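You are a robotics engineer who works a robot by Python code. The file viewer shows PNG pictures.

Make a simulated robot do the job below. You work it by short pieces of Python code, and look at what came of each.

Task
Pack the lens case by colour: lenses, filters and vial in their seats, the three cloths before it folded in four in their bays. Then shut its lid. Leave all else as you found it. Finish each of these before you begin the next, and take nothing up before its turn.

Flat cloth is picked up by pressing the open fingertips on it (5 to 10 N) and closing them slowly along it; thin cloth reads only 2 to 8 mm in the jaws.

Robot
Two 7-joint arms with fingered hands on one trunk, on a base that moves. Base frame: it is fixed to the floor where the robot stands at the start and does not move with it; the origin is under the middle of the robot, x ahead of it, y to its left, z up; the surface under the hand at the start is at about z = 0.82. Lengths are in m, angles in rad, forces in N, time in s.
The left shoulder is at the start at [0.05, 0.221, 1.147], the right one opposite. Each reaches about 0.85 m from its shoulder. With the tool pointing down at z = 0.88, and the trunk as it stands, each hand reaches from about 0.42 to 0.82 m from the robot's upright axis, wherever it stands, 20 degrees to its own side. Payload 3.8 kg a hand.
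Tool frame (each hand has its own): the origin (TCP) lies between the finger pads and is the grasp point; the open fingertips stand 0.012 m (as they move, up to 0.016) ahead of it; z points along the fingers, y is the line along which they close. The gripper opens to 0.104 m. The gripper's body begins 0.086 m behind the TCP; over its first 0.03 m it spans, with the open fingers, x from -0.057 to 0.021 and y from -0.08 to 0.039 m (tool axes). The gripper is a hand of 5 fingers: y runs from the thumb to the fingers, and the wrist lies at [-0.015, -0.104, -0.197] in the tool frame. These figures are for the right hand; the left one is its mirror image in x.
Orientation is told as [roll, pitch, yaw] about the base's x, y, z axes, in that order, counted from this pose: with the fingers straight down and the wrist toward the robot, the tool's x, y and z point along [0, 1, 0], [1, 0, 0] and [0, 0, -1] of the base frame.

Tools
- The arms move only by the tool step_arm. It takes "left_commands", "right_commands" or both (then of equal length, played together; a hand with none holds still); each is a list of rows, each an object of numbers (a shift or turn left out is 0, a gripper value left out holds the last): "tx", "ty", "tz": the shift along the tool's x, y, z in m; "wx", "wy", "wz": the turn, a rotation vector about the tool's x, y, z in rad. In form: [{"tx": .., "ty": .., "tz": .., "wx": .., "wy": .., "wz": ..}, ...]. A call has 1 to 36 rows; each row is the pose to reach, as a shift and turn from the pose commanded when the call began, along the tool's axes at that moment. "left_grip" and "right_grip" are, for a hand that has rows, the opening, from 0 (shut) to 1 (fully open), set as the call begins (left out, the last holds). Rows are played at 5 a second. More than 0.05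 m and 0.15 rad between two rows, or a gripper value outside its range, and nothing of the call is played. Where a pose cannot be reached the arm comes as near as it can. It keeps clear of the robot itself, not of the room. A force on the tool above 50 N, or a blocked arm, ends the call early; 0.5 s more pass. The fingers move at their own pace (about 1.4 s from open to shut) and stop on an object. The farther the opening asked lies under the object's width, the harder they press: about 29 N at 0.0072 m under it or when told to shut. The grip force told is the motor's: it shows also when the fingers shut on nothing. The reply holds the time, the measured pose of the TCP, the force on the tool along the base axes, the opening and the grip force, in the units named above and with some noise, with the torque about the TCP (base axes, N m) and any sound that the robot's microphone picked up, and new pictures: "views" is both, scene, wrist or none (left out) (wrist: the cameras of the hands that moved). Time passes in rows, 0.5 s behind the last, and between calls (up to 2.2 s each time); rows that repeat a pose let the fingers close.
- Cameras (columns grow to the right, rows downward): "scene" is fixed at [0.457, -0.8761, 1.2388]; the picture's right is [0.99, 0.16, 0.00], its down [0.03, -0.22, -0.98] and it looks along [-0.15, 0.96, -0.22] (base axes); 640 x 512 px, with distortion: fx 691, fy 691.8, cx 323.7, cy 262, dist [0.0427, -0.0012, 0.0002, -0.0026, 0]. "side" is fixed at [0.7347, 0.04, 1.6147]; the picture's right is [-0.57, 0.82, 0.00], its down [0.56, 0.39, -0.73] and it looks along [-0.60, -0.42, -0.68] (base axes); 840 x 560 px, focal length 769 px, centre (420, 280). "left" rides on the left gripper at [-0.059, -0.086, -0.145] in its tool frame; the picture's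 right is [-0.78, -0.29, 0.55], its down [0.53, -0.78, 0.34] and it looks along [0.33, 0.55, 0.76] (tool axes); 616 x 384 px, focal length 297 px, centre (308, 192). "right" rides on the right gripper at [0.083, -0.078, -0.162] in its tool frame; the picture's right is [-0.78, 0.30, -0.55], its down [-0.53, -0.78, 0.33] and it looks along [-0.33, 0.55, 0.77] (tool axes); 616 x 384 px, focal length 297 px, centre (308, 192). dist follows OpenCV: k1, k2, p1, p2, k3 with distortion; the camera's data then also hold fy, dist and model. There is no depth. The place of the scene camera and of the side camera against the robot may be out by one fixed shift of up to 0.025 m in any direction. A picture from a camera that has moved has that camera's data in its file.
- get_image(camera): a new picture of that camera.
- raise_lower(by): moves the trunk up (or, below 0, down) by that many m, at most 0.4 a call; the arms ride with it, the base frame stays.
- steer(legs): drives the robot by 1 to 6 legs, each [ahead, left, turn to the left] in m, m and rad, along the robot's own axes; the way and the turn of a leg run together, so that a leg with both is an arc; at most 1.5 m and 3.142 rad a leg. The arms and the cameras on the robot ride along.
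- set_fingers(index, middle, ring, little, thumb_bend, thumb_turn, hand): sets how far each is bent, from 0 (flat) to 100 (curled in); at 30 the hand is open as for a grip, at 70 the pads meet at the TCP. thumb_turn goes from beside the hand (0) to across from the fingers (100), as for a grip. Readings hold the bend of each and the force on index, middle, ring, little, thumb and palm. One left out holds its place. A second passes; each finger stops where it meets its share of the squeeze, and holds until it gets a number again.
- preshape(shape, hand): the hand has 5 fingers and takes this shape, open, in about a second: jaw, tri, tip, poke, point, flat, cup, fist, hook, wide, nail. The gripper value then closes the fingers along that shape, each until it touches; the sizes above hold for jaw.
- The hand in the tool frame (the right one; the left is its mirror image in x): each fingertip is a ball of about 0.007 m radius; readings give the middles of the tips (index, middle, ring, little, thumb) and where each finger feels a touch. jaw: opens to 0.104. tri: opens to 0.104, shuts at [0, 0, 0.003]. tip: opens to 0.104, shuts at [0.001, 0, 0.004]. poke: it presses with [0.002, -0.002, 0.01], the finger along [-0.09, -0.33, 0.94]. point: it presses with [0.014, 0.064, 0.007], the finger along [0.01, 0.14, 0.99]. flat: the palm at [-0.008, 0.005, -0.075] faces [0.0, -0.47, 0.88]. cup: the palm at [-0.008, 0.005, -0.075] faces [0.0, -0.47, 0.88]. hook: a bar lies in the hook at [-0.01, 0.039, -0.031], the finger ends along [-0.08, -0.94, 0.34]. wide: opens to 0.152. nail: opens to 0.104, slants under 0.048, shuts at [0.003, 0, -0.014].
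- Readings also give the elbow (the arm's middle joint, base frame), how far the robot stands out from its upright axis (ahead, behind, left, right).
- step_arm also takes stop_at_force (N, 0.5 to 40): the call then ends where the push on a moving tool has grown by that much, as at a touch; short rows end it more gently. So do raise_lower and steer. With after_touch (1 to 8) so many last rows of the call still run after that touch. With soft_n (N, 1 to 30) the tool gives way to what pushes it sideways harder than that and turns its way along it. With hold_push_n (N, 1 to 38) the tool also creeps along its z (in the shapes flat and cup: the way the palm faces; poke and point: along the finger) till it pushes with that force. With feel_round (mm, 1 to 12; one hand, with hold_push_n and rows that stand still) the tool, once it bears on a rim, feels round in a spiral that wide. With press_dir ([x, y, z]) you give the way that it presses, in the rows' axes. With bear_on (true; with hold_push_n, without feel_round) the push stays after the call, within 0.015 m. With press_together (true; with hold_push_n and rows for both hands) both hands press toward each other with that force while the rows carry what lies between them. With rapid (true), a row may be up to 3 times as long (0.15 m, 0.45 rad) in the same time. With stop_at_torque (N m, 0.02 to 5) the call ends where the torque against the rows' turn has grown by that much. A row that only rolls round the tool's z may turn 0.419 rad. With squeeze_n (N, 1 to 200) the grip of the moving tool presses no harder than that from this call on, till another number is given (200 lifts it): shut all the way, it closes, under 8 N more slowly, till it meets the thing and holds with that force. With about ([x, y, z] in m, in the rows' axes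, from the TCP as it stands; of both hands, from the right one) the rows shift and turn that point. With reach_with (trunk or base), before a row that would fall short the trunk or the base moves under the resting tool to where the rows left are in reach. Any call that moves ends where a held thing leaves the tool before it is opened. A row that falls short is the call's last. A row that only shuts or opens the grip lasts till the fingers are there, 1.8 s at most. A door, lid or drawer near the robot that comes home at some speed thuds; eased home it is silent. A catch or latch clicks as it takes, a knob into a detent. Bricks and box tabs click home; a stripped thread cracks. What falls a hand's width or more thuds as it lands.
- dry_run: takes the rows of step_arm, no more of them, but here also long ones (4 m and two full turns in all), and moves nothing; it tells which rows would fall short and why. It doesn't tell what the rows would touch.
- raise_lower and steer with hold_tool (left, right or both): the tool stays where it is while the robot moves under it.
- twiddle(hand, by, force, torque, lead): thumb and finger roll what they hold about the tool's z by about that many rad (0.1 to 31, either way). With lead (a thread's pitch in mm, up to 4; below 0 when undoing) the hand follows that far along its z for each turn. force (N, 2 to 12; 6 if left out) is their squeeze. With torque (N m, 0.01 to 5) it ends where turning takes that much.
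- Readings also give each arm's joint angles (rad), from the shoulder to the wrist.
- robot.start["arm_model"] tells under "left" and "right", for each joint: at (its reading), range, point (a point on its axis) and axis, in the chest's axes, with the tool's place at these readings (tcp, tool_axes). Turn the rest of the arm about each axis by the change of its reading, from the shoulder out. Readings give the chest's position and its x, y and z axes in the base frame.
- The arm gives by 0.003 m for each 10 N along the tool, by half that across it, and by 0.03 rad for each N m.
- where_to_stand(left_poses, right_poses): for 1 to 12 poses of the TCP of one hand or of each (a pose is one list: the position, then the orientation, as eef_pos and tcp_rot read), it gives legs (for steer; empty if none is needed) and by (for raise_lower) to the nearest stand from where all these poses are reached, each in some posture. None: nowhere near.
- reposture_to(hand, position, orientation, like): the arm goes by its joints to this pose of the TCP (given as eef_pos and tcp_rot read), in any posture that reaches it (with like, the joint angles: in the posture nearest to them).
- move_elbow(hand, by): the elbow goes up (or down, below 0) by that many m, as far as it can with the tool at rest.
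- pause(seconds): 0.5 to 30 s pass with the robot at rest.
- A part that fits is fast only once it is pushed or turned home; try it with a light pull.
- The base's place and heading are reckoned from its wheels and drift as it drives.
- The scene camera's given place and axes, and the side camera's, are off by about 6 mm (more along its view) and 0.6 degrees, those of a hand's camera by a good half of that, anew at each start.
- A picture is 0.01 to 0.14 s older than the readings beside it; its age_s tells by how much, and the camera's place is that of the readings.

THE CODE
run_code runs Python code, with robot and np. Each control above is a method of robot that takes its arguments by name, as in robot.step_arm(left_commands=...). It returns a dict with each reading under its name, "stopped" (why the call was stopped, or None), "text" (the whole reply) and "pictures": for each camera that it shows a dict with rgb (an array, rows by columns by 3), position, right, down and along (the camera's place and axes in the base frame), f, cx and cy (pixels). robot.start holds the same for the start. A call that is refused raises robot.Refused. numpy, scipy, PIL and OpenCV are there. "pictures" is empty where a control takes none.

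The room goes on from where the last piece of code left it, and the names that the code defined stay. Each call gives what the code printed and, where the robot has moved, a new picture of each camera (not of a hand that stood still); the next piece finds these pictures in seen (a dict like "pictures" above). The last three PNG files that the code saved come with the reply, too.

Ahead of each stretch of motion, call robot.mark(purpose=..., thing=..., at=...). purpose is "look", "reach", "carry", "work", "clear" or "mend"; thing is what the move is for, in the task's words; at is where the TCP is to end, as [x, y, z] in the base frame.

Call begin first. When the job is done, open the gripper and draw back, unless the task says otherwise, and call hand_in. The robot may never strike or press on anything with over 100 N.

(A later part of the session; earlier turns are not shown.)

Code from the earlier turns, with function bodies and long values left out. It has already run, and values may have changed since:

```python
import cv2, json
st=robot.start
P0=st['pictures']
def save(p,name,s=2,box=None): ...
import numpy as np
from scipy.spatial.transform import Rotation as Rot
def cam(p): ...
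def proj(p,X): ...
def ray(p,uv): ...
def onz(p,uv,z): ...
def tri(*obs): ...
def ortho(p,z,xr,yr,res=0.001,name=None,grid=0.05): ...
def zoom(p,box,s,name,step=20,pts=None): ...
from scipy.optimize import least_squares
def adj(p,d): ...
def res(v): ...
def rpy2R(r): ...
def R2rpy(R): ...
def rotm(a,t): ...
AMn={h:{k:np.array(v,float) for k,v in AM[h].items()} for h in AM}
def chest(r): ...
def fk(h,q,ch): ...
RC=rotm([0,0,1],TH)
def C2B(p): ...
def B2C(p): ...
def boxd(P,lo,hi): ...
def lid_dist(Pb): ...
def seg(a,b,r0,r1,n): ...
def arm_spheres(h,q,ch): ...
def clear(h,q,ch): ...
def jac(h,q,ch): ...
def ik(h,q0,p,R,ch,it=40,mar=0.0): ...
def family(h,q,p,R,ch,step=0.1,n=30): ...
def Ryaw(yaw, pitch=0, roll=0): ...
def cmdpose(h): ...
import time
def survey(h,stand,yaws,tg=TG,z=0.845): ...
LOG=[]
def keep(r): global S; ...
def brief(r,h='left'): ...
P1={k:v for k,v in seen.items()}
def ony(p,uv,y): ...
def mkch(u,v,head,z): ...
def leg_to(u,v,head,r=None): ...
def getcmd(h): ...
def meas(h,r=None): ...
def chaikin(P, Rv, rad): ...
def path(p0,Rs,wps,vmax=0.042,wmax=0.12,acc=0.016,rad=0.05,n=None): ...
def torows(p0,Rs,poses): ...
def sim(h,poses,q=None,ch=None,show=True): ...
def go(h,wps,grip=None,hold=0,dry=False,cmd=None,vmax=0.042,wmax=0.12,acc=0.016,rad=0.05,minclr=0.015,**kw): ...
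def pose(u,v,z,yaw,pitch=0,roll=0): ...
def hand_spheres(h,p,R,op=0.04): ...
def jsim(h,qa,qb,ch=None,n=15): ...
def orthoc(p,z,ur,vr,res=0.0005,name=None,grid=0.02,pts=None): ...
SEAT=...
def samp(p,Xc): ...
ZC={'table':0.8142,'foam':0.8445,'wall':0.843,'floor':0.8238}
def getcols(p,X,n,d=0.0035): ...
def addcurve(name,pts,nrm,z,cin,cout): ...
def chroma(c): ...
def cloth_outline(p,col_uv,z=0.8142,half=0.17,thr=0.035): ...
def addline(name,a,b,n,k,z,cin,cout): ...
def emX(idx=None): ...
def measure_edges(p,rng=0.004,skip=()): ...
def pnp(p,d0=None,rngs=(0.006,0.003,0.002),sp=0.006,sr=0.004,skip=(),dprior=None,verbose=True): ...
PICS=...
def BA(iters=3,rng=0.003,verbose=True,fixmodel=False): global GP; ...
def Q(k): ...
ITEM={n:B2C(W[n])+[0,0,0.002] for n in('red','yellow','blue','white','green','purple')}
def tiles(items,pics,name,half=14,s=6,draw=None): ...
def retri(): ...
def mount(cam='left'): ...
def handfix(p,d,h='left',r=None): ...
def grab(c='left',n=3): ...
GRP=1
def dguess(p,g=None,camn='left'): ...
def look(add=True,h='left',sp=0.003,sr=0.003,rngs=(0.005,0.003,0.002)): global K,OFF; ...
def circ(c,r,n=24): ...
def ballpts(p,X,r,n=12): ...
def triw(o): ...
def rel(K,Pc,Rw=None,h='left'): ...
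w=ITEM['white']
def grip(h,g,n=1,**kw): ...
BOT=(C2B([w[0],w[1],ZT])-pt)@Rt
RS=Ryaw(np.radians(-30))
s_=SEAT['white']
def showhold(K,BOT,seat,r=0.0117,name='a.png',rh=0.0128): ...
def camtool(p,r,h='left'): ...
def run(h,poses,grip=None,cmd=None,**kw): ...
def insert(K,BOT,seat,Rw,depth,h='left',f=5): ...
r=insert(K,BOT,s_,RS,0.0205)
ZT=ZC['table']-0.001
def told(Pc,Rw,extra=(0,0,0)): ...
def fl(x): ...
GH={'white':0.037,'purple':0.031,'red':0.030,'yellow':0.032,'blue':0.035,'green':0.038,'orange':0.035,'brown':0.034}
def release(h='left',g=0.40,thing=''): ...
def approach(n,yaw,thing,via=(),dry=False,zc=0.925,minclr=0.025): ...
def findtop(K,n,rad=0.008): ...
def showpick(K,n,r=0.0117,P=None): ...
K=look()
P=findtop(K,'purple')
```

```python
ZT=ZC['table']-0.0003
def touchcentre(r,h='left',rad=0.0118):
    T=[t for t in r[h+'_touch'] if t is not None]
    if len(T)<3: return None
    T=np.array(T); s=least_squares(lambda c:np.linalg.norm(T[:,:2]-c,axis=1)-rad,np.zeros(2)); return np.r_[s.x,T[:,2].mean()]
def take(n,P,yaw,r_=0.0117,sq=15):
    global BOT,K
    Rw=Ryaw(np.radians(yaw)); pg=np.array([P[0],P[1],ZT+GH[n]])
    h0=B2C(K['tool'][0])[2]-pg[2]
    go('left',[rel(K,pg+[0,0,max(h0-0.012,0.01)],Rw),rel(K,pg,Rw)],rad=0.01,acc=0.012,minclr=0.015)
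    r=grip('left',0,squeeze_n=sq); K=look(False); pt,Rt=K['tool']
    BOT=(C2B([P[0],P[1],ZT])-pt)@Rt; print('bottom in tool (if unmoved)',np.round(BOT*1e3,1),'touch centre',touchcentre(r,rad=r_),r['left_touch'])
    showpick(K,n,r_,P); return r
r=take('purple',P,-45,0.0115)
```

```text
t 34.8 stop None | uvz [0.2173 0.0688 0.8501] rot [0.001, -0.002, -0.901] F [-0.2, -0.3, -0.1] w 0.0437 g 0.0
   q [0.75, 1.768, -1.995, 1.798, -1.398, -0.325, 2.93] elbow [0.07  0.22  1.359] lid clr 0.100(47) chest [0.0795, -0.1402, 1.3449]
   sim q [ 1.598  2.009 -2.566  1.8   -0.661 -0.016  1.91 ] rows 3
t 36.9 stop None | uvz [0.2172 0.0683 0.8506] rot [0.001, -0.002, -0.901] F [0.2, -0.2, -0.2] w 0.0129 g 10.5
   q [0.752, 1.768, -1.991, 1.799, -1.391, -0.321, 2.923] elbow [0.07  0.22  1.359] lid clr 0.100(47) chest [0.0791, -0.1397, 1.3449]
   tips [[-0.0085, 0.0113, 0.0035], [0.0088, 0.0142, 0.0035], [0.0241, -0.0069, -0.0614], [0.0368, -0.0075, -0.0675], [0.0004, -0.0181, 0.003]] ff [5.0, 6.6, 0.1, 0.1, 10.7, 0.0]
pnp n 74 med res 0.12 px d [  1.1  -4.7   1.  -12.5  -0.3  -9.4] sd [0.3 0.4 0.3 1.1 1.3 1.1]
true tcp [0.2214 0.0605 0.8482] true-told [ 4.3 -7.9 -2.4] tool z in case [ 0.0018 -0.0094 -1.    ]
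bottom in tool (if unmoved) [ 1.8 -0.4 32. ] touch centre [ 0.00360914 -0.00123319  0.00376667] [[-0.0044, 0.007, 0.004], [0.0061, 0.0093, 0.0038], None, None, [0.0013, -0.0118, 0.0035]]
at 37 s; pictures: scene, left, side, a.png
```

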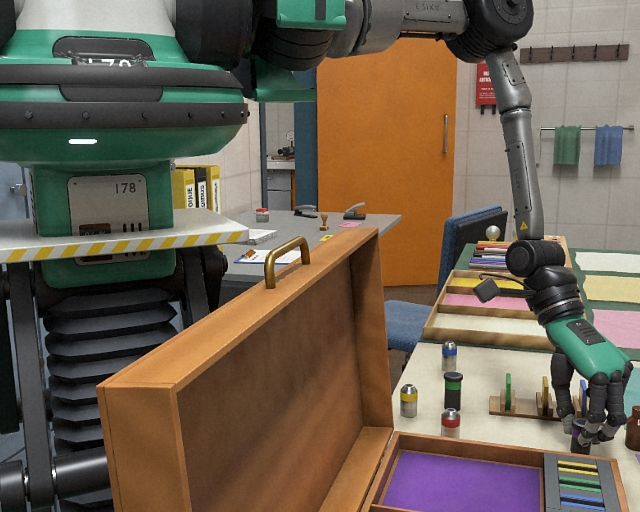

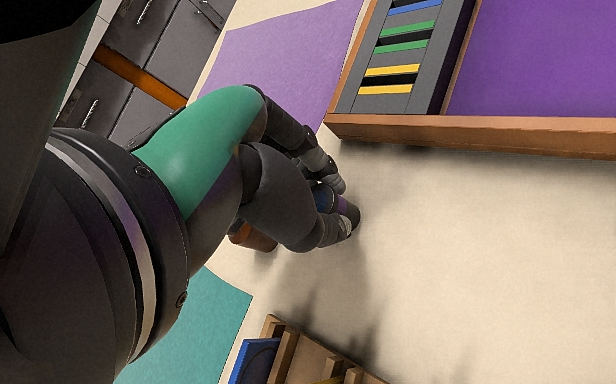

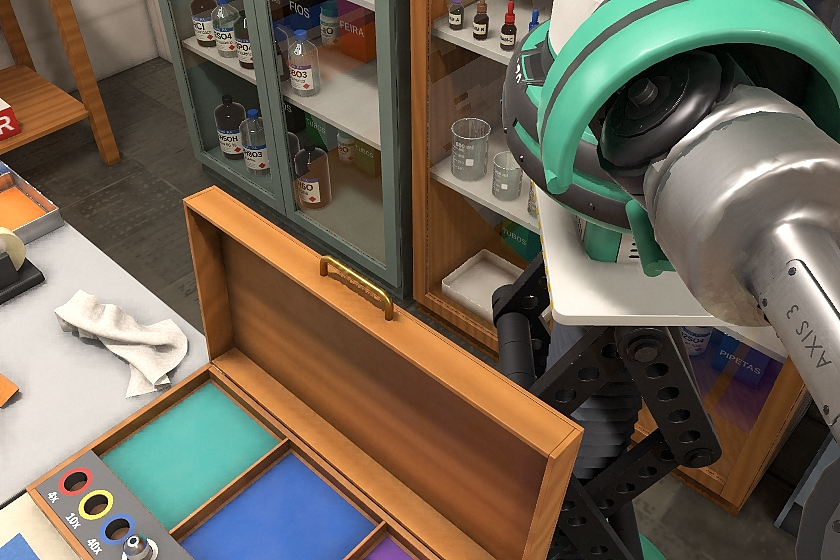

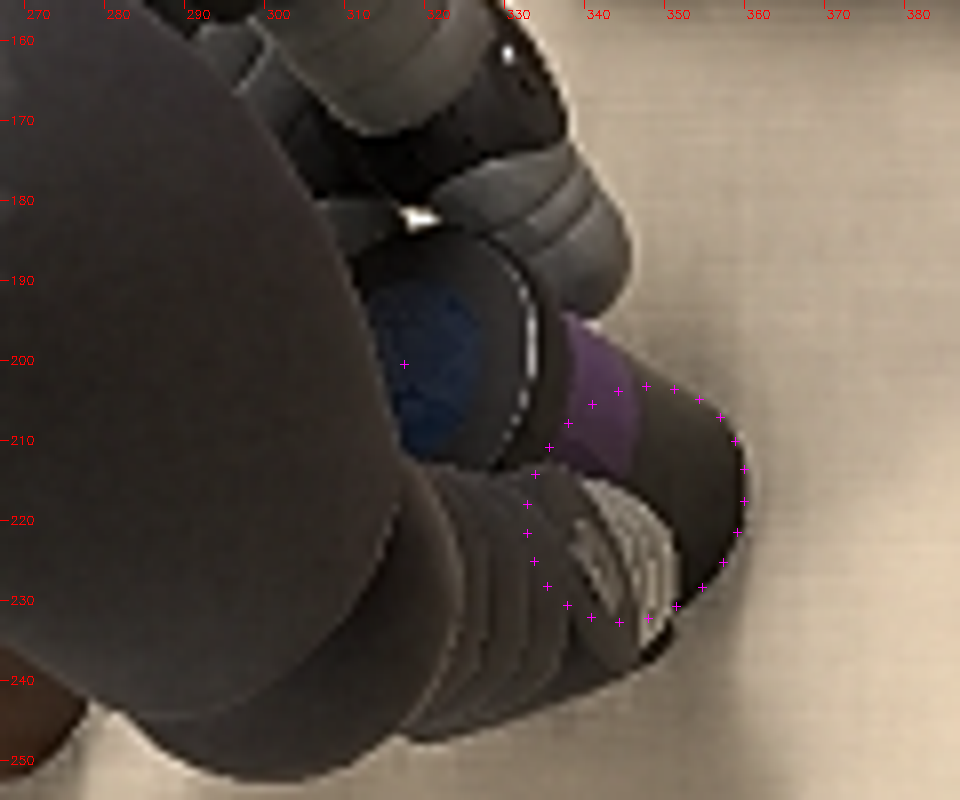

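```python
def report(o,step=2):
    for k in o[::step]+[o[-1]]: print('  clr %.3f e %.4f'%(k[0],k[2]),np.round(k[3],2),np.round(k[4],2))
def carry_wps(n,yaw=-30,via=(),zc=0.925,extra=(0,0,0)):
    Rw=Ryaw(np.radians(yaw)); tgt=SEAT[n]+[0,0,0.011]-RC.T@Rw@BOT; p0,R_0=meas('left'); up=p0.copy(); up[2]=zc+BOT[2]-0.03
    t2=tgt.copy(); t2[2]=up[2]
    return [(up,R_0)]+list(via)+[told(t2,Rw,extra),told(tgt,Rw,extra)],Rw,tgt
wps,RS,tgt=carry_wps('purple')
o=go('left',wps,dry=True,rad=0.04); report(o,1)
```

```text
sim: n 11 min clr 0.083 (sph 47) row 10 max err 0.0000 q end [ 0.09  1.24 -0.77  2.01  0.24 -0.92  1.4 ] elbow end [0.096 0.162 1.234]
every row is in reach
  clr 0.101 e 0.0000 [ 0.76  1.8  -1.98  1.83 -1.4  -0.3   2.92] [0.06 0.23 1.37]
  clr 0.103 e 0.0000 [ 0.77  1.89 -1.93  1.9  -1.41 -0.24  2.91] [0.05 0.23 1.39]
  clr 0.097 e 0.0000 [ 0.71  1.99 -1.81  2.02 -1.15 -0.18  2.68] [0.04 0.24 1.41]
  clr 0.086 e 0.0000 [ 0.41  1.95 -1.51  2.1  -0.69 -0.29  2.36] [0.06 0.22 1.42]
  clr 0.086 e 0.0000 [ 0.21  1.9  -1.27  2.14 -0.36 -0.39  2.14] [0.08 0.2  1.41]
  clr 0.086 e 0.0000 [ 0.09  1.83 -1.06  2.17 -0.09 -0.49  1.93] [0.1  0.19 1.4 ]
  clr 0.086 e 0.0000 [ 0.03  1.72 -0.9   2.17  0.12 -0.62  1.74] [0.1  0.19 1.37]
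  clr 0.086 e 0.0000 [ 0.04  1.56 -0.79  2.15  0.26 -0.77  1.56] [0.11 0.18 1.32]
  clr 0.086 e 0.0000 [ 0.09  1.37 -0.74  2.1   0.31 -0.92  1.42] [0.1  0.17 1.27]
  clr 0.084 e 0.0000 [ 0.1   1.27 -0.76  2.04  0.26 -0.94  1.4 ] [0.1  0.16 1.24]
  clr 0.083 e 0.0000 [ 0.09  1.24 -0.77  2.01  0.24 -0.92  1.4 ] [0.1  0.16 1.23]
  clr 0.083 e 0.0000 [ 0.09  1.24 -0.77  2.01  0.24 -0.92  1.4 ] [0.1  0.16 1.23]
at 37 s; pictures: scene, side
```

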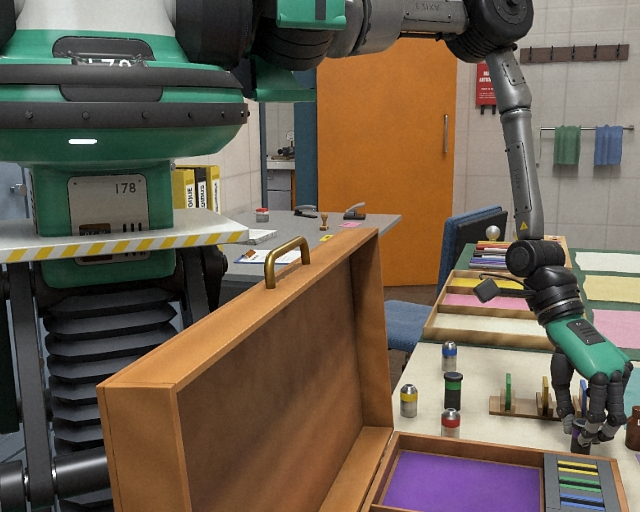

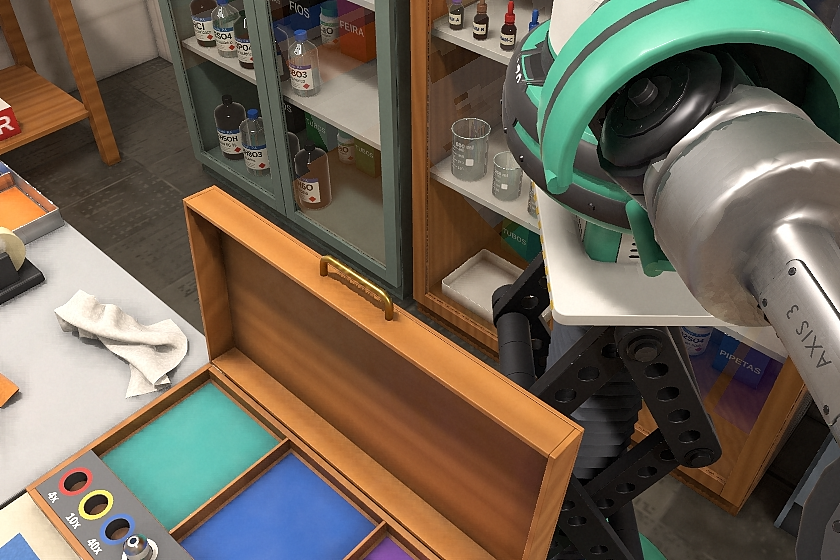

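```python
robot.mark(purpose='carry',thing='purple 16x eyepiece lens',at=fl(told(tgt-[0,0,0.03],RS)[0]))
r=go('left',wps,rad=0.04,vmax=0.035,minclr=0.04)
K=look(); showhold(K,BOT,SEAT['purple'],0.0115,rh=0.0130); print(r['left_touch'])
```

```text
t 39.8 stop None | uvz [ 0.2113 -0.1956  0.8899] rot [-0.003, 0.0, -0.642] F [0.1, -0.3, -0.1] w 0.0126 g 15.3
   q [0.183, 1.272, -0.873, 2.007, 0.239, -0.911, 1.447] elbow [0.102 0.158 1.243] lid clr 0.083(47) chest [0.079, -0.1397, 1.345]
   sim q [ 0.104  1.247 -0.778  2.006  0.238 -0.923  1.405] rows 12
pnp n 132 med res 0.11 px d [-4.7 -5.   1.8 -7.6  3.1 -3.1] sd [0.3 0.3 0.3 0.9 1.4 0.7]
true tcp [ 0.2095 -0.2025  0.8875] true-told [-1.9 -6.9 -2.4] tool z in case [-0.0066 -0.0076 -0.9999]
bottom-seat mm [-1.1  1.1  8.9]
[[-0.0048, 0.0074, 0.004], [0.0065, 0.01, 0.0033], None, None, [0.0011, -0.0113, 0.0033]]
at 40 s; pictures: scene, left, side, a.png
```

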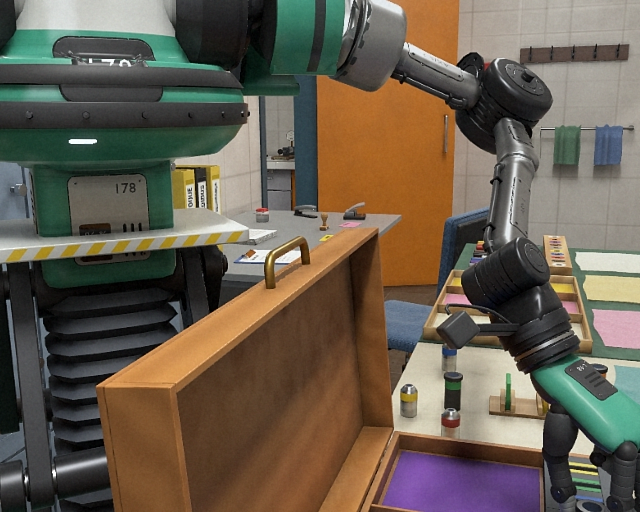

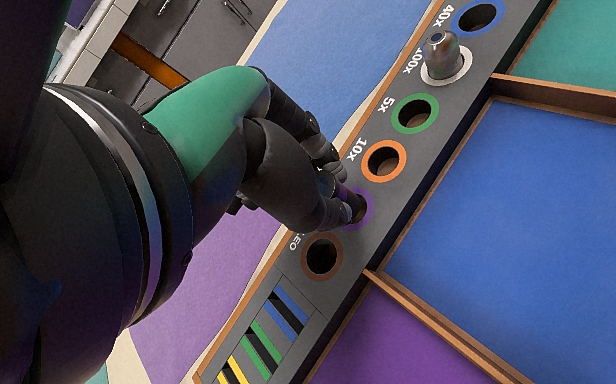

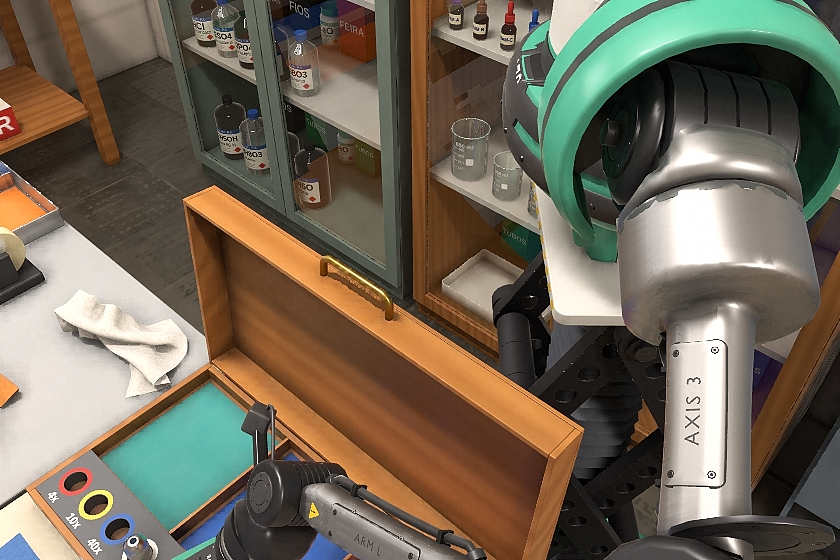

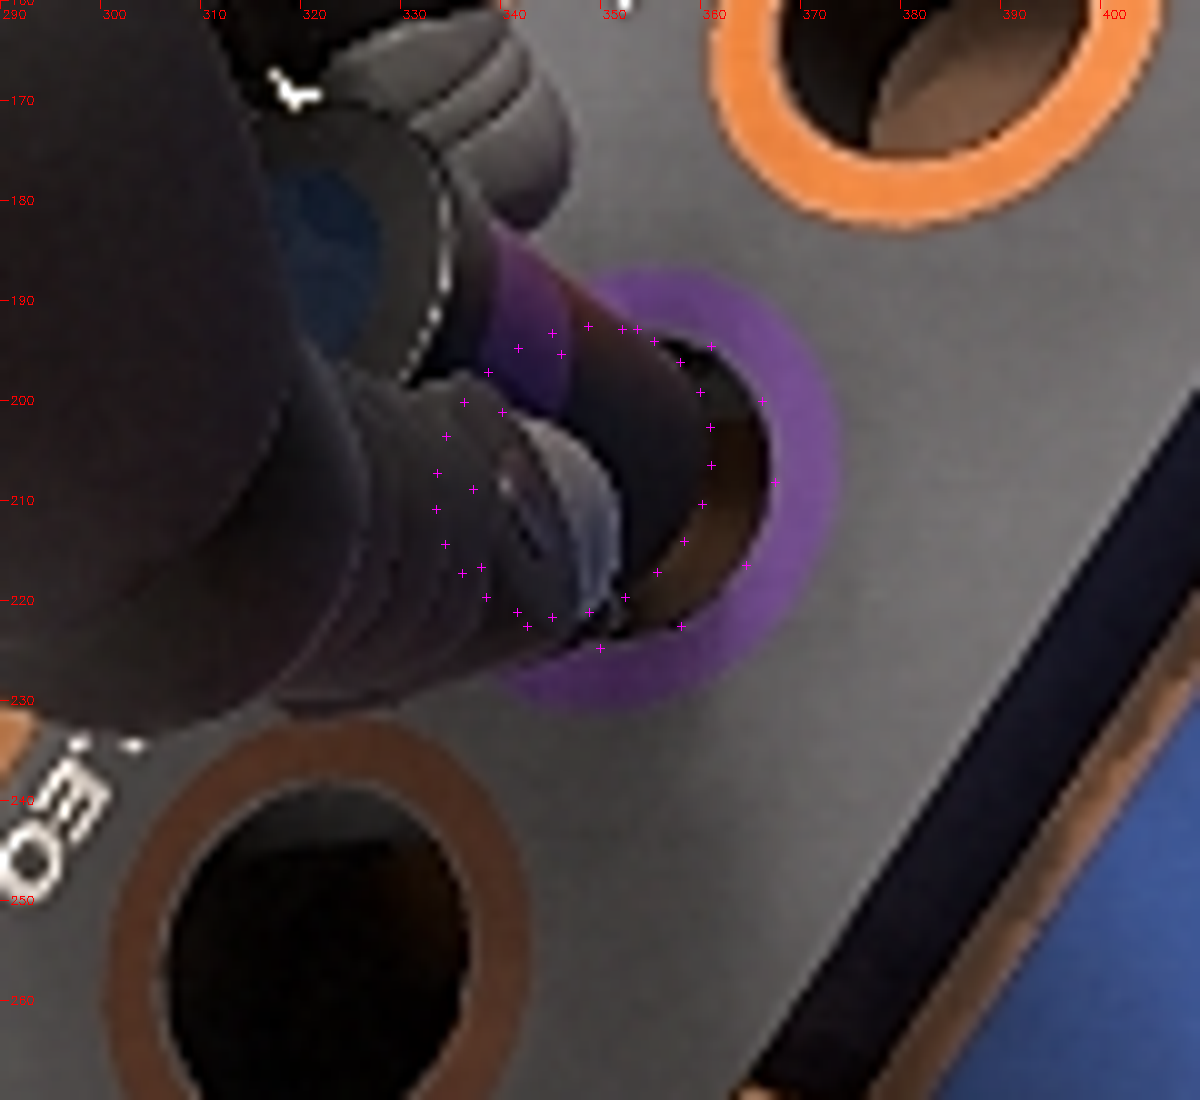

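```python
r=insert(K,BOT,SEAT['purple'],RS,min(0.0205,BOT[2]-0.0135))
K=look(); b=showhold(K,BOT,SEAT['purple'],0.0115,rh=0.0130)
def evalpick(n,yaws,seat=None,via=(),zc=0.925):
    it=ITEM[n]; p0,R_0=meas('left'); up=p0.copy(); up[2]=zc; lo,hi=AMn['left']['range'].T
    for y in yaws:
        Rw=Ryaw(np.radians(y)); vv=[told(v,Rw) for v in via]
        P=path(p0,R_0,[(up,R_0)]+vv+[told([it[0],it[1],zc],Rw),told([it[0],it[1],ZT+GH[n]],Rw)],rad=0.045)
        s=SEAT[seat or n]; RS_=Ryaw(np.radians(-30))
        P2_=path(*P[-1],[told([it[0],it[1],zc+0.005],Rw)]+vv[::-1]+[told([s[0],s[1],zc+0.005],RS_),told([s[0],s[1],0.862],RS_)],rad=0.04)
        o=sim('left',P+P2_,show=False); Qs=np.array([k[3] for k in o]); i=int(np.argmin([k[0] for k in o]))
        print(n,y,'clr %.3f (row %d/%d sph %d) err %.4f min|q6| %.2f lim %.2f maxdq %.2f'%(o[i][0],i,len(P),o[i][1],max(k[2] for k in o),np.abs(Qs[:,5]).min(),np.minimum(Qs-lo,hi-Qs).min(),np.abs(np.diff(Qs,axis=0)).max()),np.round(Qs[len(P)-1],2),'end elbow',np.round(o[-1][4],2))
for n in('red','green','yellow','blue','orange'): evalpick(n,[20,0,-20,-40,-60,-80,-100],via=[[0.17,0.06,0.935]] if n in('red','yellow','green','blue') else [])
```

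```text
t 42.1 stop None | uvz [ 0.2122 -0.1973  0.863 ] rot [0.007, 0.0, -0.643] F [0.4, -0.1, 0.8] w 0.0123 g 15.5
   q [0.175, 1.199, -0.89, 1.929, 0.182, -0.895, 1.44] elbow [0.097 0.15  1.223] lid clr 0.081(47) chest [0.0792, -0.1399, 1.3451]
pnp n 95 med res 0.15 px d [-5.3 -5.2  1.6 -8.1  1.6 -3.7] sd [0.4 0.4 0.3 1.2 2.  1. ]
true tcp [ 0.2101 -0.2045  0.8606] true-told [-2.1 -7.2 -2.4] tool z in case [-1.e-04  9.e-04 -1.e+00]
bottom-seat mm [ -0.4  -0.6 -18. ]
red 20 clr -0.019 (row 16/15 sph 26) err 0.0035 min|q6| 0.91 lim 0.00 maxdq 0.19 [-0.15  1.51 -1.32  2.28 -0.16 -1.36  2.8 ] end elbow [ 0.07 -0.08  1.14]
red 0 clr -0.026 (row 11/14 sph 47) err 0.0000 min|q6| 0.87 lim 0.01 maxdq 0.21 [-0.11  1.57 -1.46  2.26 -0.44 -1.23  2.68] end elbow [ 0.07 -0.08  1.14]
red -20 clr -0.018 (row 15/14 sph 47) err 0.0000 min|q6| 0.68 lim 0.07 maxdq 0.21 [ 0.01  1.64 -1.63  2.21 -0.73 -1.06  2.59] end elbow [ 0.06 -0.08  1.13]
red -40 clr 0.013 (row 33/14 sph 12) err 0.0000 min|q6| 0.46 lim 0.15 maxdq 0.30 [ 0.22  1.69 -1.85  2.14 -1.03 -0.86  2.54] end elbow [ 0.06 -0.08  1.13]
red -60 clr 0.049 (row 20/14 sph 47) err 0.1455 min|q6| 0.14 lim 0.00 maxdq 0.74 [-0.04  1.73 -1.59  2.07 -1.37 -0.71  2.6 ] end elbow [ 0.15 -0.08  1.42]
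red -80 clr 0.057 (row 14/15 sph 43) err 0.0000 min|q6| 0.06 lim 0.00 maxdq 1.06 [ 1.25  1.98 -2.57  1.99  0.58  0.26  0.13] end elbow [ 0.11 -0.1   1.2 ]
red -100 clr 0.046 (row 16/17 sph 43) err 0.1455 min|q6| 0.03 lim 0.00 maxdq 0.75 [ 1.39  2.01 -2.57  1.92 -0.46  0.4   0.88] end elbow [ 0.15 -0.08  1.42]
green 20 clr 0.017 (row 15/16 sph 47) err 0.0000 min|q6| 0.91 lim 0.00 maxdq 0.26 [ 0.5   1.67 -2.2   2.22 -0.39 -1.21  3.  ] end elbow [0.13 0.07 1.22]
green 0 clr 0.019 (row 18/15 sph 47) err 0.0000 min|q6| 0.87 lim 0.02 maxdq 0.21 [-0.11  1.67 -1.7   2.16 -0.69 -1.17  2.96] end elbow [0.09 0.09 1.16]
green -20 clr 0.032 (row 19/15 sph 47) err 0.0000 min|q6| 0.68 lim 0.10 maxdq 0.21 [ 0.04  1.7  -1.89  2.08 -1.01 -1.07  2.89] end elbow [0.09 0.09 1.16]
green -40 clr 0.046 (row 21/15 sph 47) err 0.0000 min|q6| 0.45 lim 0.11 maxdq 0.31 [ 0.29  1.75 -2.12  1.99 -1.35 -0.93  2.85] end elbow [0.08 0.09 1.16]
green -60 clr 0.051 (row 22/15 sph 47) err 0.0572 min|q6| 0.14 lim 0.00 maxdq 0.71 [-0.34  1.74 -1.54  1.9  -1.6  -0.94  2.86] end elbow [ 0.15 -0.07  1.42]
green -80 clr 0.050 (row 32/16 sph 12) err 0.0000 min|q6| 0.11 lim 0.00 maxdq 0.71 [ 1.59  2.53 -2.54  1.83 -0.83  0.63  1.15] end elbow [0.04 0.09 1.12]
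green -100 clr 0.067 (row 6/18 sph 47) err 0.0572 min|q6| 0.02 lim 0.00 maxdq 0.71 [ 1.44  2.25 -2.55  1.77 -0.59  0.68  0.81] end elbow [ 0.15 -0.07  1.42]
yellow 20 clr -0.025 (row 12/16 sph 47) err 0.0101 min|q6| 0.91 lim 0.00 maxdq 0.20 [-0.13  1.49 -1.63  2.28 -0.38 -1.45  3.  ] end elbow [ 0.11 -0.04  1.17]
yellow 0 clr -0.012 (row 11/16 sph 47) err 0.0000 min|q6| 0.87 lim 0.01 maxdq 0.21 [-0.16  1.52 -1.69  2.23 -0.67 -1.37  2.86] end elbow [ 0.08 -0.03  1.13]
yellow -20 clr 0.012 (row 20/16 sph 47) err 0.0000 min|q6| 0.68 lim 0.09 maxdq 0.21 [-0.02  1.57 -1.88  2.17 -0.94 -1.25  2.74] end elbow [ 0.07 -0.03  1.13]
yellow -40 clr 0.023 (row 36/16 sph 12) err 0.0000 min|q6| 0.46 lim 0.17 maxdq 0.30 [ 0.23  1.63 -2.14  2.1  -1.21 -1.09  2.65] end elbow [ 0.07 -0.03  1.13]
yellow -60 clr 0.049 (row 24/16 sph 47) err 0.1196 min|q6| 0.15 lim 0.00 maxdq 0.67 [-0.04  1.67 -1.85  2.04 -1.48 -0.94  2.61] end elbow [ 0.15 -0.07  1.42]
yellow -80 clr 0.060 (row 25/16 sph 47) err 0.1196 min|q6| 0.05 lim 0.00 maxdq 0.68 [ 1.48  2.57 -2.57  2.02 -0.92  0.52  1.23] end elbow [ 0.15 -0.07  1.42]
yellow -100 clr 0.051 (row 18/19 sph 46) err 0.1196 min|q6| 0.01 lim 0.00 maxdq 0.59 [ 1.07  1.97 -2.57  1.94  0.26  0.44  0.09] end elbow [ 0.15 -0.07  1.42]
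blue 20 clr 0.038 (row 29/19 sph 27) err 0.0466 min|q6| 0.67 lim 0.00 maxdq 0.35 [ 0.82  2.01 -2.57  2.03 -0.64 -0.79  3.  ] end elbow [ 0.14 -0.02  1.22]
blue 0 clr 0.046 (row 29/18 sph 27) err 0.0506 min|q6| 0.15 lim 0.00 maxdq 0.33 [ 1.28  2.57 -2.57  1.86 -1.47 -0.15  3.  ] end elbow [ 0.14 -0.02  1.22]
blue -20 clr 0.047 (row 8/18 sph 47) err 0.0525 min|q6| 0.40 lim 0.00 maxdq 0.56 [ 0.52  1.72 -2.57  1.88 -1.15 -1.11  3.  ] end elbow [ 0.12 -0.    1.19]
blue -40 clr 0.046 (row 28/18 sph 47) err 0.0451 min|q6| 0.37 lim 0.00 maxdq 0.33 [ 0.36  1.57 -2.57  1.69 -1.37 -1.27  3.  ] end elbow [0.09 0.01 1.14]
blue -60 clr -0.004 (row 40/18 sph 12) err 0.0199 min|q6| 0.14 lim 0.00 maxdq 1.46 [ 0.3   1.5  -2.57  1.48 -1.61 -1.34  3.  ] end elbow [0.04 0.01 1.11]
blue -80 clr -0.008 (row 41/19 sph 12) err 0.0000 min|q6| 0.04 lim 0.00 maxdq 0.63 [ 1.64  2.52 -2.57  1.31 -0.55  1.01  0.74] end elbow [0.04 0.01 1.1 ]
blue -100 clr 0.067 (row 6/21 sph 47) err 0.1240 min|q6| 0.03 lim 0.00 maxdq 1.35 [ 1.67  2.44 -2.57  1.26 -0.71  1.14  0.59] end elbow [ 0.15 -0.1   1.32]
orange 20 clr 0.082 (row 0/16 sph 47) err 0.0000 min|q6| 0.45 lim 0.00 maxdq 0.19 [ 0.55  1.78 -1.99  1.64 -0.36 -0.49  3.  ] end elbow [0.11 0.12 1.21]
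orange 0 clr 0.082 (row 0/16 sph 47) err 0.0000 min|q6| 0.23 lim 0.00 maxdq 0.32 [ 1.28  1.96 -2.52  1.55 -0.96 -0.28  3.  ] end elbow [0.11 0.12 1.21]
orange -20 clr 0.082 (row 0/16 sph 47) err 0.0000 min|q6| 0.18 lim 0.00 maxdq 0.75 [ 1.95  2.45 -2.42  1.4  -1.22  0.39  2.3 ] end elbow [0.09 0.13 1.19]
orange -40 clr 0.082 (row 0/16 sph 47) err 0.0000 min|q6| 0.17 lim 0.11 maxdq 0.88 [ 2.08  2.44 -2.38  1.22 -1.05  0.72  1.78] end elbow [0.08 0.13 1.18]
orange -60 clr 0.082 (row 0/16 sph 47) err 0.0000 min|q6| 0.12 lim 0.11 maxdq 0.79 [ 2.17  2.31 -2.45  1.   -0.94  0.99  1.41] end elbow [0.05 0.13 1.15]
orange -80 clr 0.082 (row 0/16 sph 47) err 0.1993 min|q6| 0.13 lim 0.00 maxdq 0.72 [ 2.37  2.2  -2.57  0.75 -1.    1.27  1.11] end elbow [-0.09  0.21  1.15]
orange -100 clr 0.082 (row 0/16 sph 47) err 0.1993 min|q6| 0.06 lim 0.00 maxdq 0.60 [ 2.78  2.16 -2.57  0.42 -1.45  1.57  0.78] end elbow [-0.09  0.21  1.15]
at 42 s; pictures: scene, left, side, a.png
```

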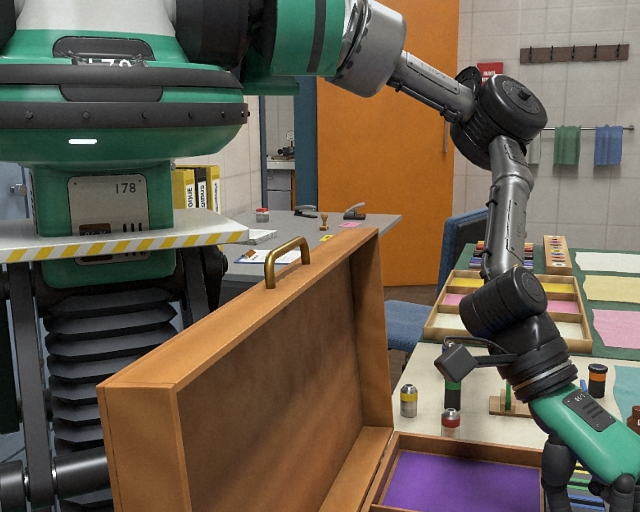

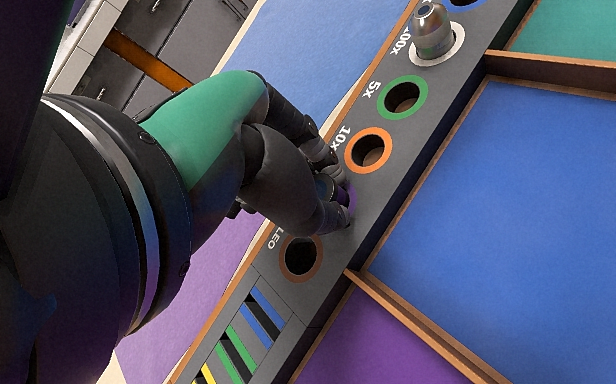

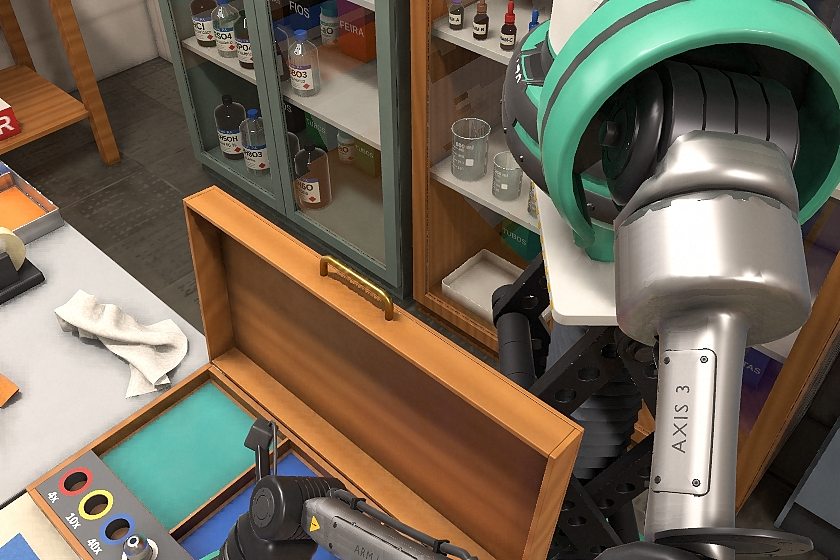

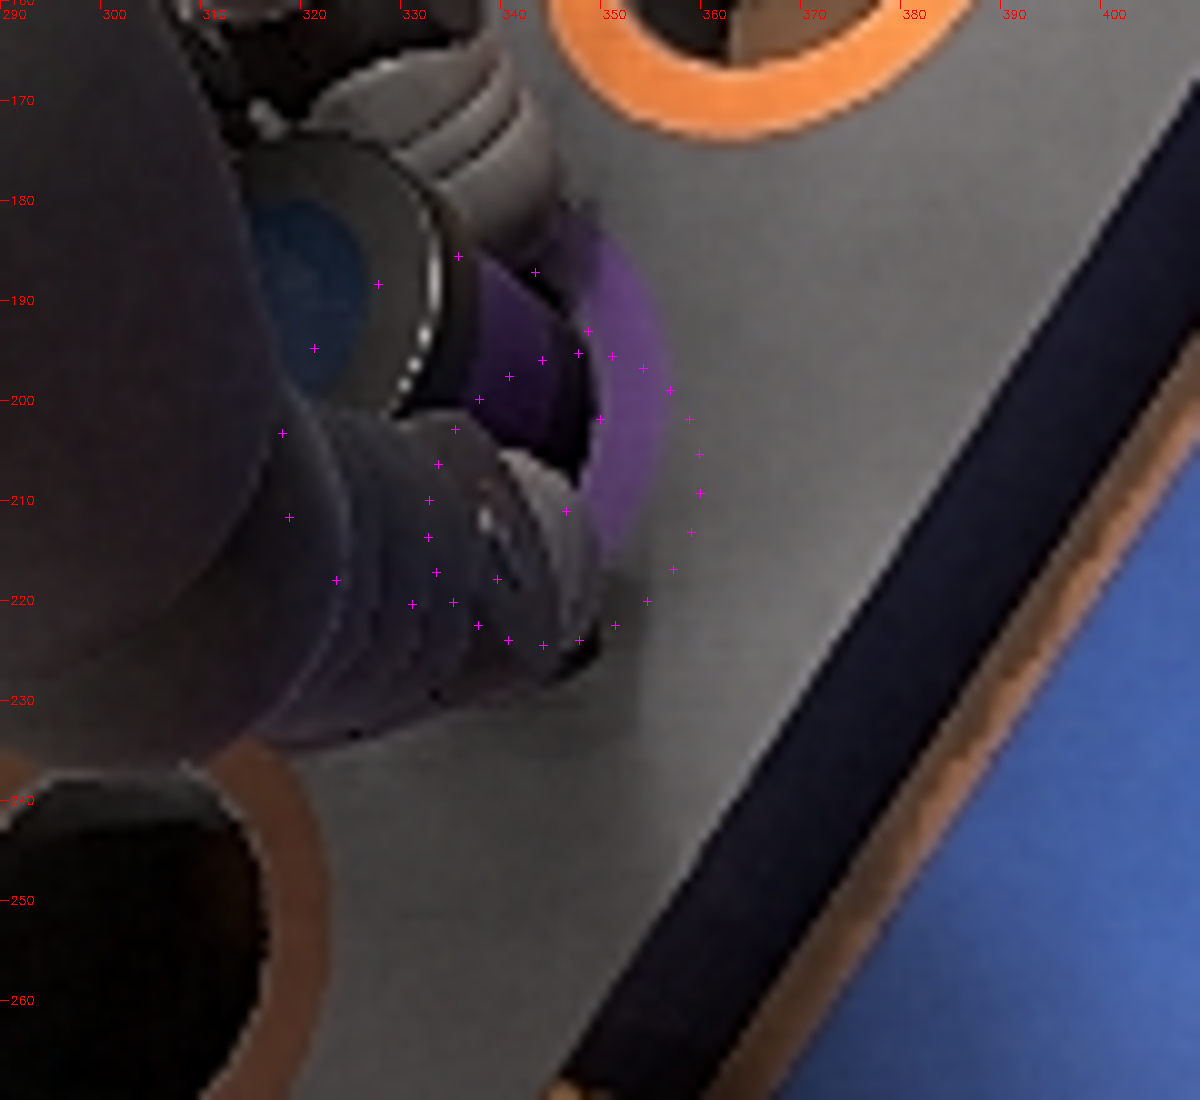

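```python
def all_ik(h,p,R,ch,nsw=36):
    "all postures, by elbow swivel and wrist branch (numeric, from seeds)"
    lo,hi=AMn[h]['range'].T; rs=np.random.RandomState(0); sols=[]
    for i in range(14):
        q,e=ik(h,lo+(hi-lo)*(0.15+0.7*rs.rand(7)),p,R,ch,50)
        if e<1e-3 and not any(np.abs(q-s).max()<0.35 for s in sols): sols+=family(h,q,p,R,ch,0.2,25)
    return sols
def quality(h,q,ch):
    lo,hi=AMn[h]['range'].T
    return min(abs(q[5])/0.5,np.minimum(q-lo,hi-q)[[0,1,2,4,5,6]].min()/0.35,(q[3]-0.2)/0.35,(hi[3]-q[3])/0.2,clear(h,q,ch)[0]/0.04,abs(q[1]-np.pi/2)/0.15+0.6)
ch=chest(S); t=time.time()
for n in('red','yellow','green','blue','orange','brown'):
    it=ITEM[n]
    for y in(20,-10,-40,-70,-100):
        p,R=told([it[0],it[1],0.85],Ryaw(np.radians(y))); so=all_ik('left',p,R,ch)
        for sg in(-1,1):
            s2=[q for q in so if q[5]*sg>0]
            if s2:
                qs=[quality('left',q,ch) for q in s2]; i=int(np.argmax(qs))
                if qs[i]>0.7: print(n,y,'Q %.2f'%qs[i],np.round(s2[i],2),np.round(B2C(fk('left',s2[i],ch)[2][3]),2))
print(time.time()-t)
```

```text
red -70 Q 0.98 [ 0.04  1.76 -1.64  2.04 -1.58 -0.62  2.66] [0.09 0.2  1.37]
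red -70 Q 1.46 [-0.64  1.79 -1.04  2.04  1.65  0.74 -0.48] [0.11 0.17 1.37]
red -100 Q 1.10 [-0.71 -0.02  0.9   1.94  1.17 -1.58 -1.78] [-0.23  0.14  1.11]
red -100 Q 1.15 [-0.68  1.84 -0.92  1.94  1.05  0.59 -0.28] [0.12 0.16 1.38]
yellow -10 Q 0.78 [ 0.37  1.54 -2.26  2.21  2.34  1.32 -0.34] [0.09 0.2  1.31]
yellow -40 Q 1.02 [ 0.29  1.64 -2.19  2.11 -1.22 -1.08  2.64] [0.08 0.21 1.34]
yellow -70 Q 1.14 [-0.75  1.71 -1.16  2.01 -1.57 -0.95  2.6 ] [0.1  0.19 1.35]
yellow -70 Q 1.54 [ 2.38  1.43  1.99  2.01  1.57  0.95 -0.54] [0.1  0.19 1.35]
yellow -100 Q 1.07 [-0.65  1.77 -1.16  1.95 -2.02 -0.73  2.63] [0.11 0.18 1.36]
yellow -100 Q 0.76 [-0.89 -0.12  0.97  1.95 -1.87  1.56  1.18] [-0.28  0.15  1.15]
green -10 Q 1.32 [ 0.15  1.68 -1.97  2.11  2.29  1.11 -0.23] [0.08 0.21 1.35]
green -70 Q 0.85 [-0.84 -0.1   1.08  1.85  1.36 -1.35 -1.64] [-0.27  0.15  1.14]
green -70 Q 1.54 [ 2.34  1.38  2.03  1.85  1.45  0.97 -0.29] [0.11 0.18 1.36]
green -100 Q 1.00 [-0.8   0.07  1.03  1.75  1.32 -1.61 -1.97] [-0.23  0.18  1.13]
green -100 Q 0.93 [-0.73  0.03  1.09  1.75 -1.89  1.68  1.16] [-0.22  0.16  1.12]
blue 20 Q 0.74 [ 1.88  1.54  2.29  1.88 -0.7  -1.18 -2.74] [0.09 0.2  1.32]
blue 20 Q 0.79 [ 0.09  1.6  -2.18  1.88  2.43  1.16  0.37] [0.08 0.21 1.33]
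blue -10 Q 0.75 [-0.09 -0.14  2.11  1.71  0.79 -1.54 -1.43] [-0.16  0.02  1.06]
blue -10 Q 0.85 [ 0.04  1.53 -2.24  1.71  2.05  1.28  0.25] [0.08 0.21 1.31]
blue -40 Q 0.94 [-0.42 -0.07  1.81  1.51  1.07 -1.64 -1.69] [-0.2   0.1   1.08]
blue -40 Q 0.92 [-0.44 -0.08  1.79  1.51 -2.05  1.62  1.46] [-0.21  0.1   1.08]
blue -70 Q 1.06 [-0.78  0.09  1.4   1.35  1.41 -1.61 -1.98] [-0.22  0.19  1.14]
blue -70 Q 1.09 [ 1.98  1.64  2.16  1.35  1.23  1.25 -0.06] [0.06 0.22 1.31]
blue -100 Q 0.80 [-0.87  0.26  1.21  1.26 -1.72  1.72  0.8 ] [-0.19  0.22  1.16]
orange 20 Q 1.57 [-0.55  0.15  1.1   1.64  0.45 -0.86  0.17] [-0.17  0.15  1.1 ]
orange -10 Q 1.71 [-0.47  0.2   1.26  1.48  0.92 -0.99 -0.72] [-0.14  0.15  1.09]
orange -10 Q 1.66 [-0.47  0.2   1.26  1.48 -2.23  1.    2.42] [-0.14  0.15  1.09]
orange -40 Q 2.03 [-0.4   0.37  1.33  1.22  1.11 -1.3  -1.34] [-0.09  0.16  1.1 ]
orange -40 Q 2.07 [-0.42  0.37  1.32  1.22 -2.01  1.28  1.81] [-0.1   0.17  1.1 ]
orange -70 Q 1.68 [-0.57  0.68  1.03  0.88  1.53 -1.39 -1.81] [-0.04  0.21  1.16]
orange -70 Q 1.68 [-0.53  0.66  1.08  0.88 -1.68  1.42  1.33] [-0.04  0.21  1.15]
brown 20 Q 1.75 [-0.49  0.21  0.71  1.8   0.07 -1.01  0.71] [-0.14  0.14  1.09]
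brown -10 Q 1.69 [-0.55  0.25  0.8   1.73  0.59 -0.84 -0.05] [-0.14  0.16  1.1 ]
brown -10 Q 0.77 [-0.88  0.62  0.58  1.73 -2.54  0.6  -2.66] [-0.1   0.24  1.18]
brown -40 Q 2.00 [-0.45  0.3   0.92  1.56  1.02 -1.05 -0.88] [-0.11  0.15  1.09]
brown -40 Q 1.90 [-0.49  0.33  0.9   1.56 -2.09  1.02  2.29] [-0.11  0.16  1.1 ]
brown -70 Q 2.04 [-0.41  0.5   0.87  1.31  1.28 -1.29 -1.41] [-0.06  0.17  1.11]
brown -70 Q 2.08 [-0.42  0.51  0.86  1.31 -1.84  1.27  1.74] [-0.06  0.17  1.12]
brown -100 Q 1.87 [-0.5   0.94  0.41  1.04  1.84 -1.28 -1.88] [0.02 0.21 1.19]
brown -100 Q 1.93 [-0.46  0.89  0.47  1.04 -1.4   1.33  1.27] [0.01 0.2  1.18]
3.698625087738037
at 42 s; pictures: none, as the robot has not moved
```

```python
def Qpath(o,h='left'):
    lo,hi=AMn[h]['range'].T; Qs=np.array([k[3] for k in o]); c=np.array([k[0] for k in o]); e=max(k[2] for k in o)
    d=dict(clr=c.min()/0.045,q6=np.abs(Qs[:,5]).min()/0.45,lim=np.minimum(Qs-lo,hi-Qs)[:,[0,1,2,4,5,6]].min()/0.25,elb=(Qs[:,3].min()-0.15)/0.3,dq=0.3/np.abs(np.diff(Qs,axis=0)).max(),err=1.5-e/0.002)
    return d
def cem(f,x0,sd,n=40,it=14,seed=0):
    rs=np.random.RandomState(seed); m=np.array(x0,float); s=np.array(sd,float); best=(f(m),m.copy())
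    for i in range(it):
        X=m+s*rs.randn(n,len(m)); X[0]=best[1]; v=np.array([f(x) for x in X]); j=np.argsort(v)[:max(5,n//6)]
        if v[j[0]]<best[0]: best=(v[j[0]],X[j[0]].copy())
        m=X[j].mean(0); s=0.6*X[j].std(0)+0.35*s
    return best
def plen(P): return sum(np.linalg.norm(b[0]-a[0])+0.15*Rot.from_matrix(b[1]@a[1].T).magnitude() for a,b in zip(P[:-1],P[1:]))
def viapose(x): return told([x[0],x[1],max(x[2],0.93)],Ryaw(*np.radians(x[3:6])))
def cyc(n,x,start,q0,zc=0.925):
    it=ITEM[n]; p0,R_0=start; up=p0.copy(); up[2]=zc; Rw=Ryaw(np.radians(x[0])); RS_=Ryaw(np.radians(np.clip(x[1],-42,-15))); s=SEAT[n]
    A=path(p0,R_0,[(up,R_0),viapose(x[2:8]),told([it[0],it[1],zc],Rw),told([it[0],it[1],ZT+GH[n]],Rw)],rad=0.06)
    B=path(*A[-1],[told([it[0],it[1],zc+0.005],Rw),viapose(x[8:14]),told([s[0],s[1],zc+0.005],RS_),told([s[0],s[1],0.862],RS_)],rad=0.06)
    o=sim('left',A+B,q=q0,show=False); return A,B,o
def plan(n,x0=None,start=None,q0=None,it=12):
    start=start or meas('left'); q0=S['left_joint angles'] if q0 is None else q0
    a=B2C(start[0]); b=ITEM[n]; s=SEAT[n]
    if x0 is None: x0=[-50,-30,0.19,(a[1]+2*b[1])/3,0.935,-40,0,0,0.19,(s[1]+2*b[1])/3,0.935,-40,0,0]
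    def f(x):
        A,B,o=cyc(n,x,start,q0); d=Qpath(o)
        return sum(max(0,1-v)**2*20+max(0,1-v)*3 for v in d.values())+plen(A+B)*2
    v,x=cem(f,x0,[10,6]+[0.03,0.04,0.01,15,10,10]*2,30,it); A,B,o=cyc(n,x,start,q0)
    print(n,'cost %.2f'%v,np.round(x,2),{k:round(float(v),2) for k,v in Qpath(o).items()},'len %.2f'%plen(A+B),'rows',len(A),len(B)); print('  pick q',np.round(o[len(A)-1][3],2),'end q',np.round(o[-1][3],2),np.round(o[-1][4],2))
    return x,A,B,o
t=time.time(); xr,A,B,o=plan('red'); print(time.time()-t)
xy,A2,B2,o2=plan('yellow',start=B[-1],q0=o[-1][3])
```

```text
red cost 7.80 [-6.377e+01 -2.545e+01  2.300e-01  1.000e-02  9.300e-01 -2.989e+01
 -7.800e-01 -1.790e+00  2.400e-01 -5.000e-02  9.300e-01 -3.299e+01
  6.860e+00 -8.160e+00] {'clr': 0.7, 'q6': 0.82, 'lim': 0.92, 'elb': 3.3, 'dq': 0.86, 'err': 1.49} len 1.40 rows 15 20
  pick q [ 0.38  1.75 -1.96  2.05 -1.48 -0.61  2.61] end q [ 0.76  0.39 -1.09  1.14  0.22 -1.08  1.27] [ 0.08 -0.09  1.15]
19.533552169799805
yellow cost 6.83 [-5.721e+01 -2.688e+01  2.600e-01 -4.000e-02  9.200e-01 -4.248e+01
  6.940e+00  2.410e+00  2.200e-01 -1.000e-02  9.300e-01 -4.295e+01
  7.690e+00 -8.300e-01] {'clr': 0.74, 'q6': 0.89, 'lim': 1.05, 'elb': 3.43, 'dq': 0.88, 'err': 1.49} len 1.76 rows 22 21
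  pick q [ 0.29  1.68 -2.16  2.05 -1.47 -0.93  2.61] end q [ 0.67  0.54 -1.07  1.35  0.22 -1.1   1.27] [ 0.09 -0.04  1.15]
at 42 s; pictures: none, as the robot has not moved
```

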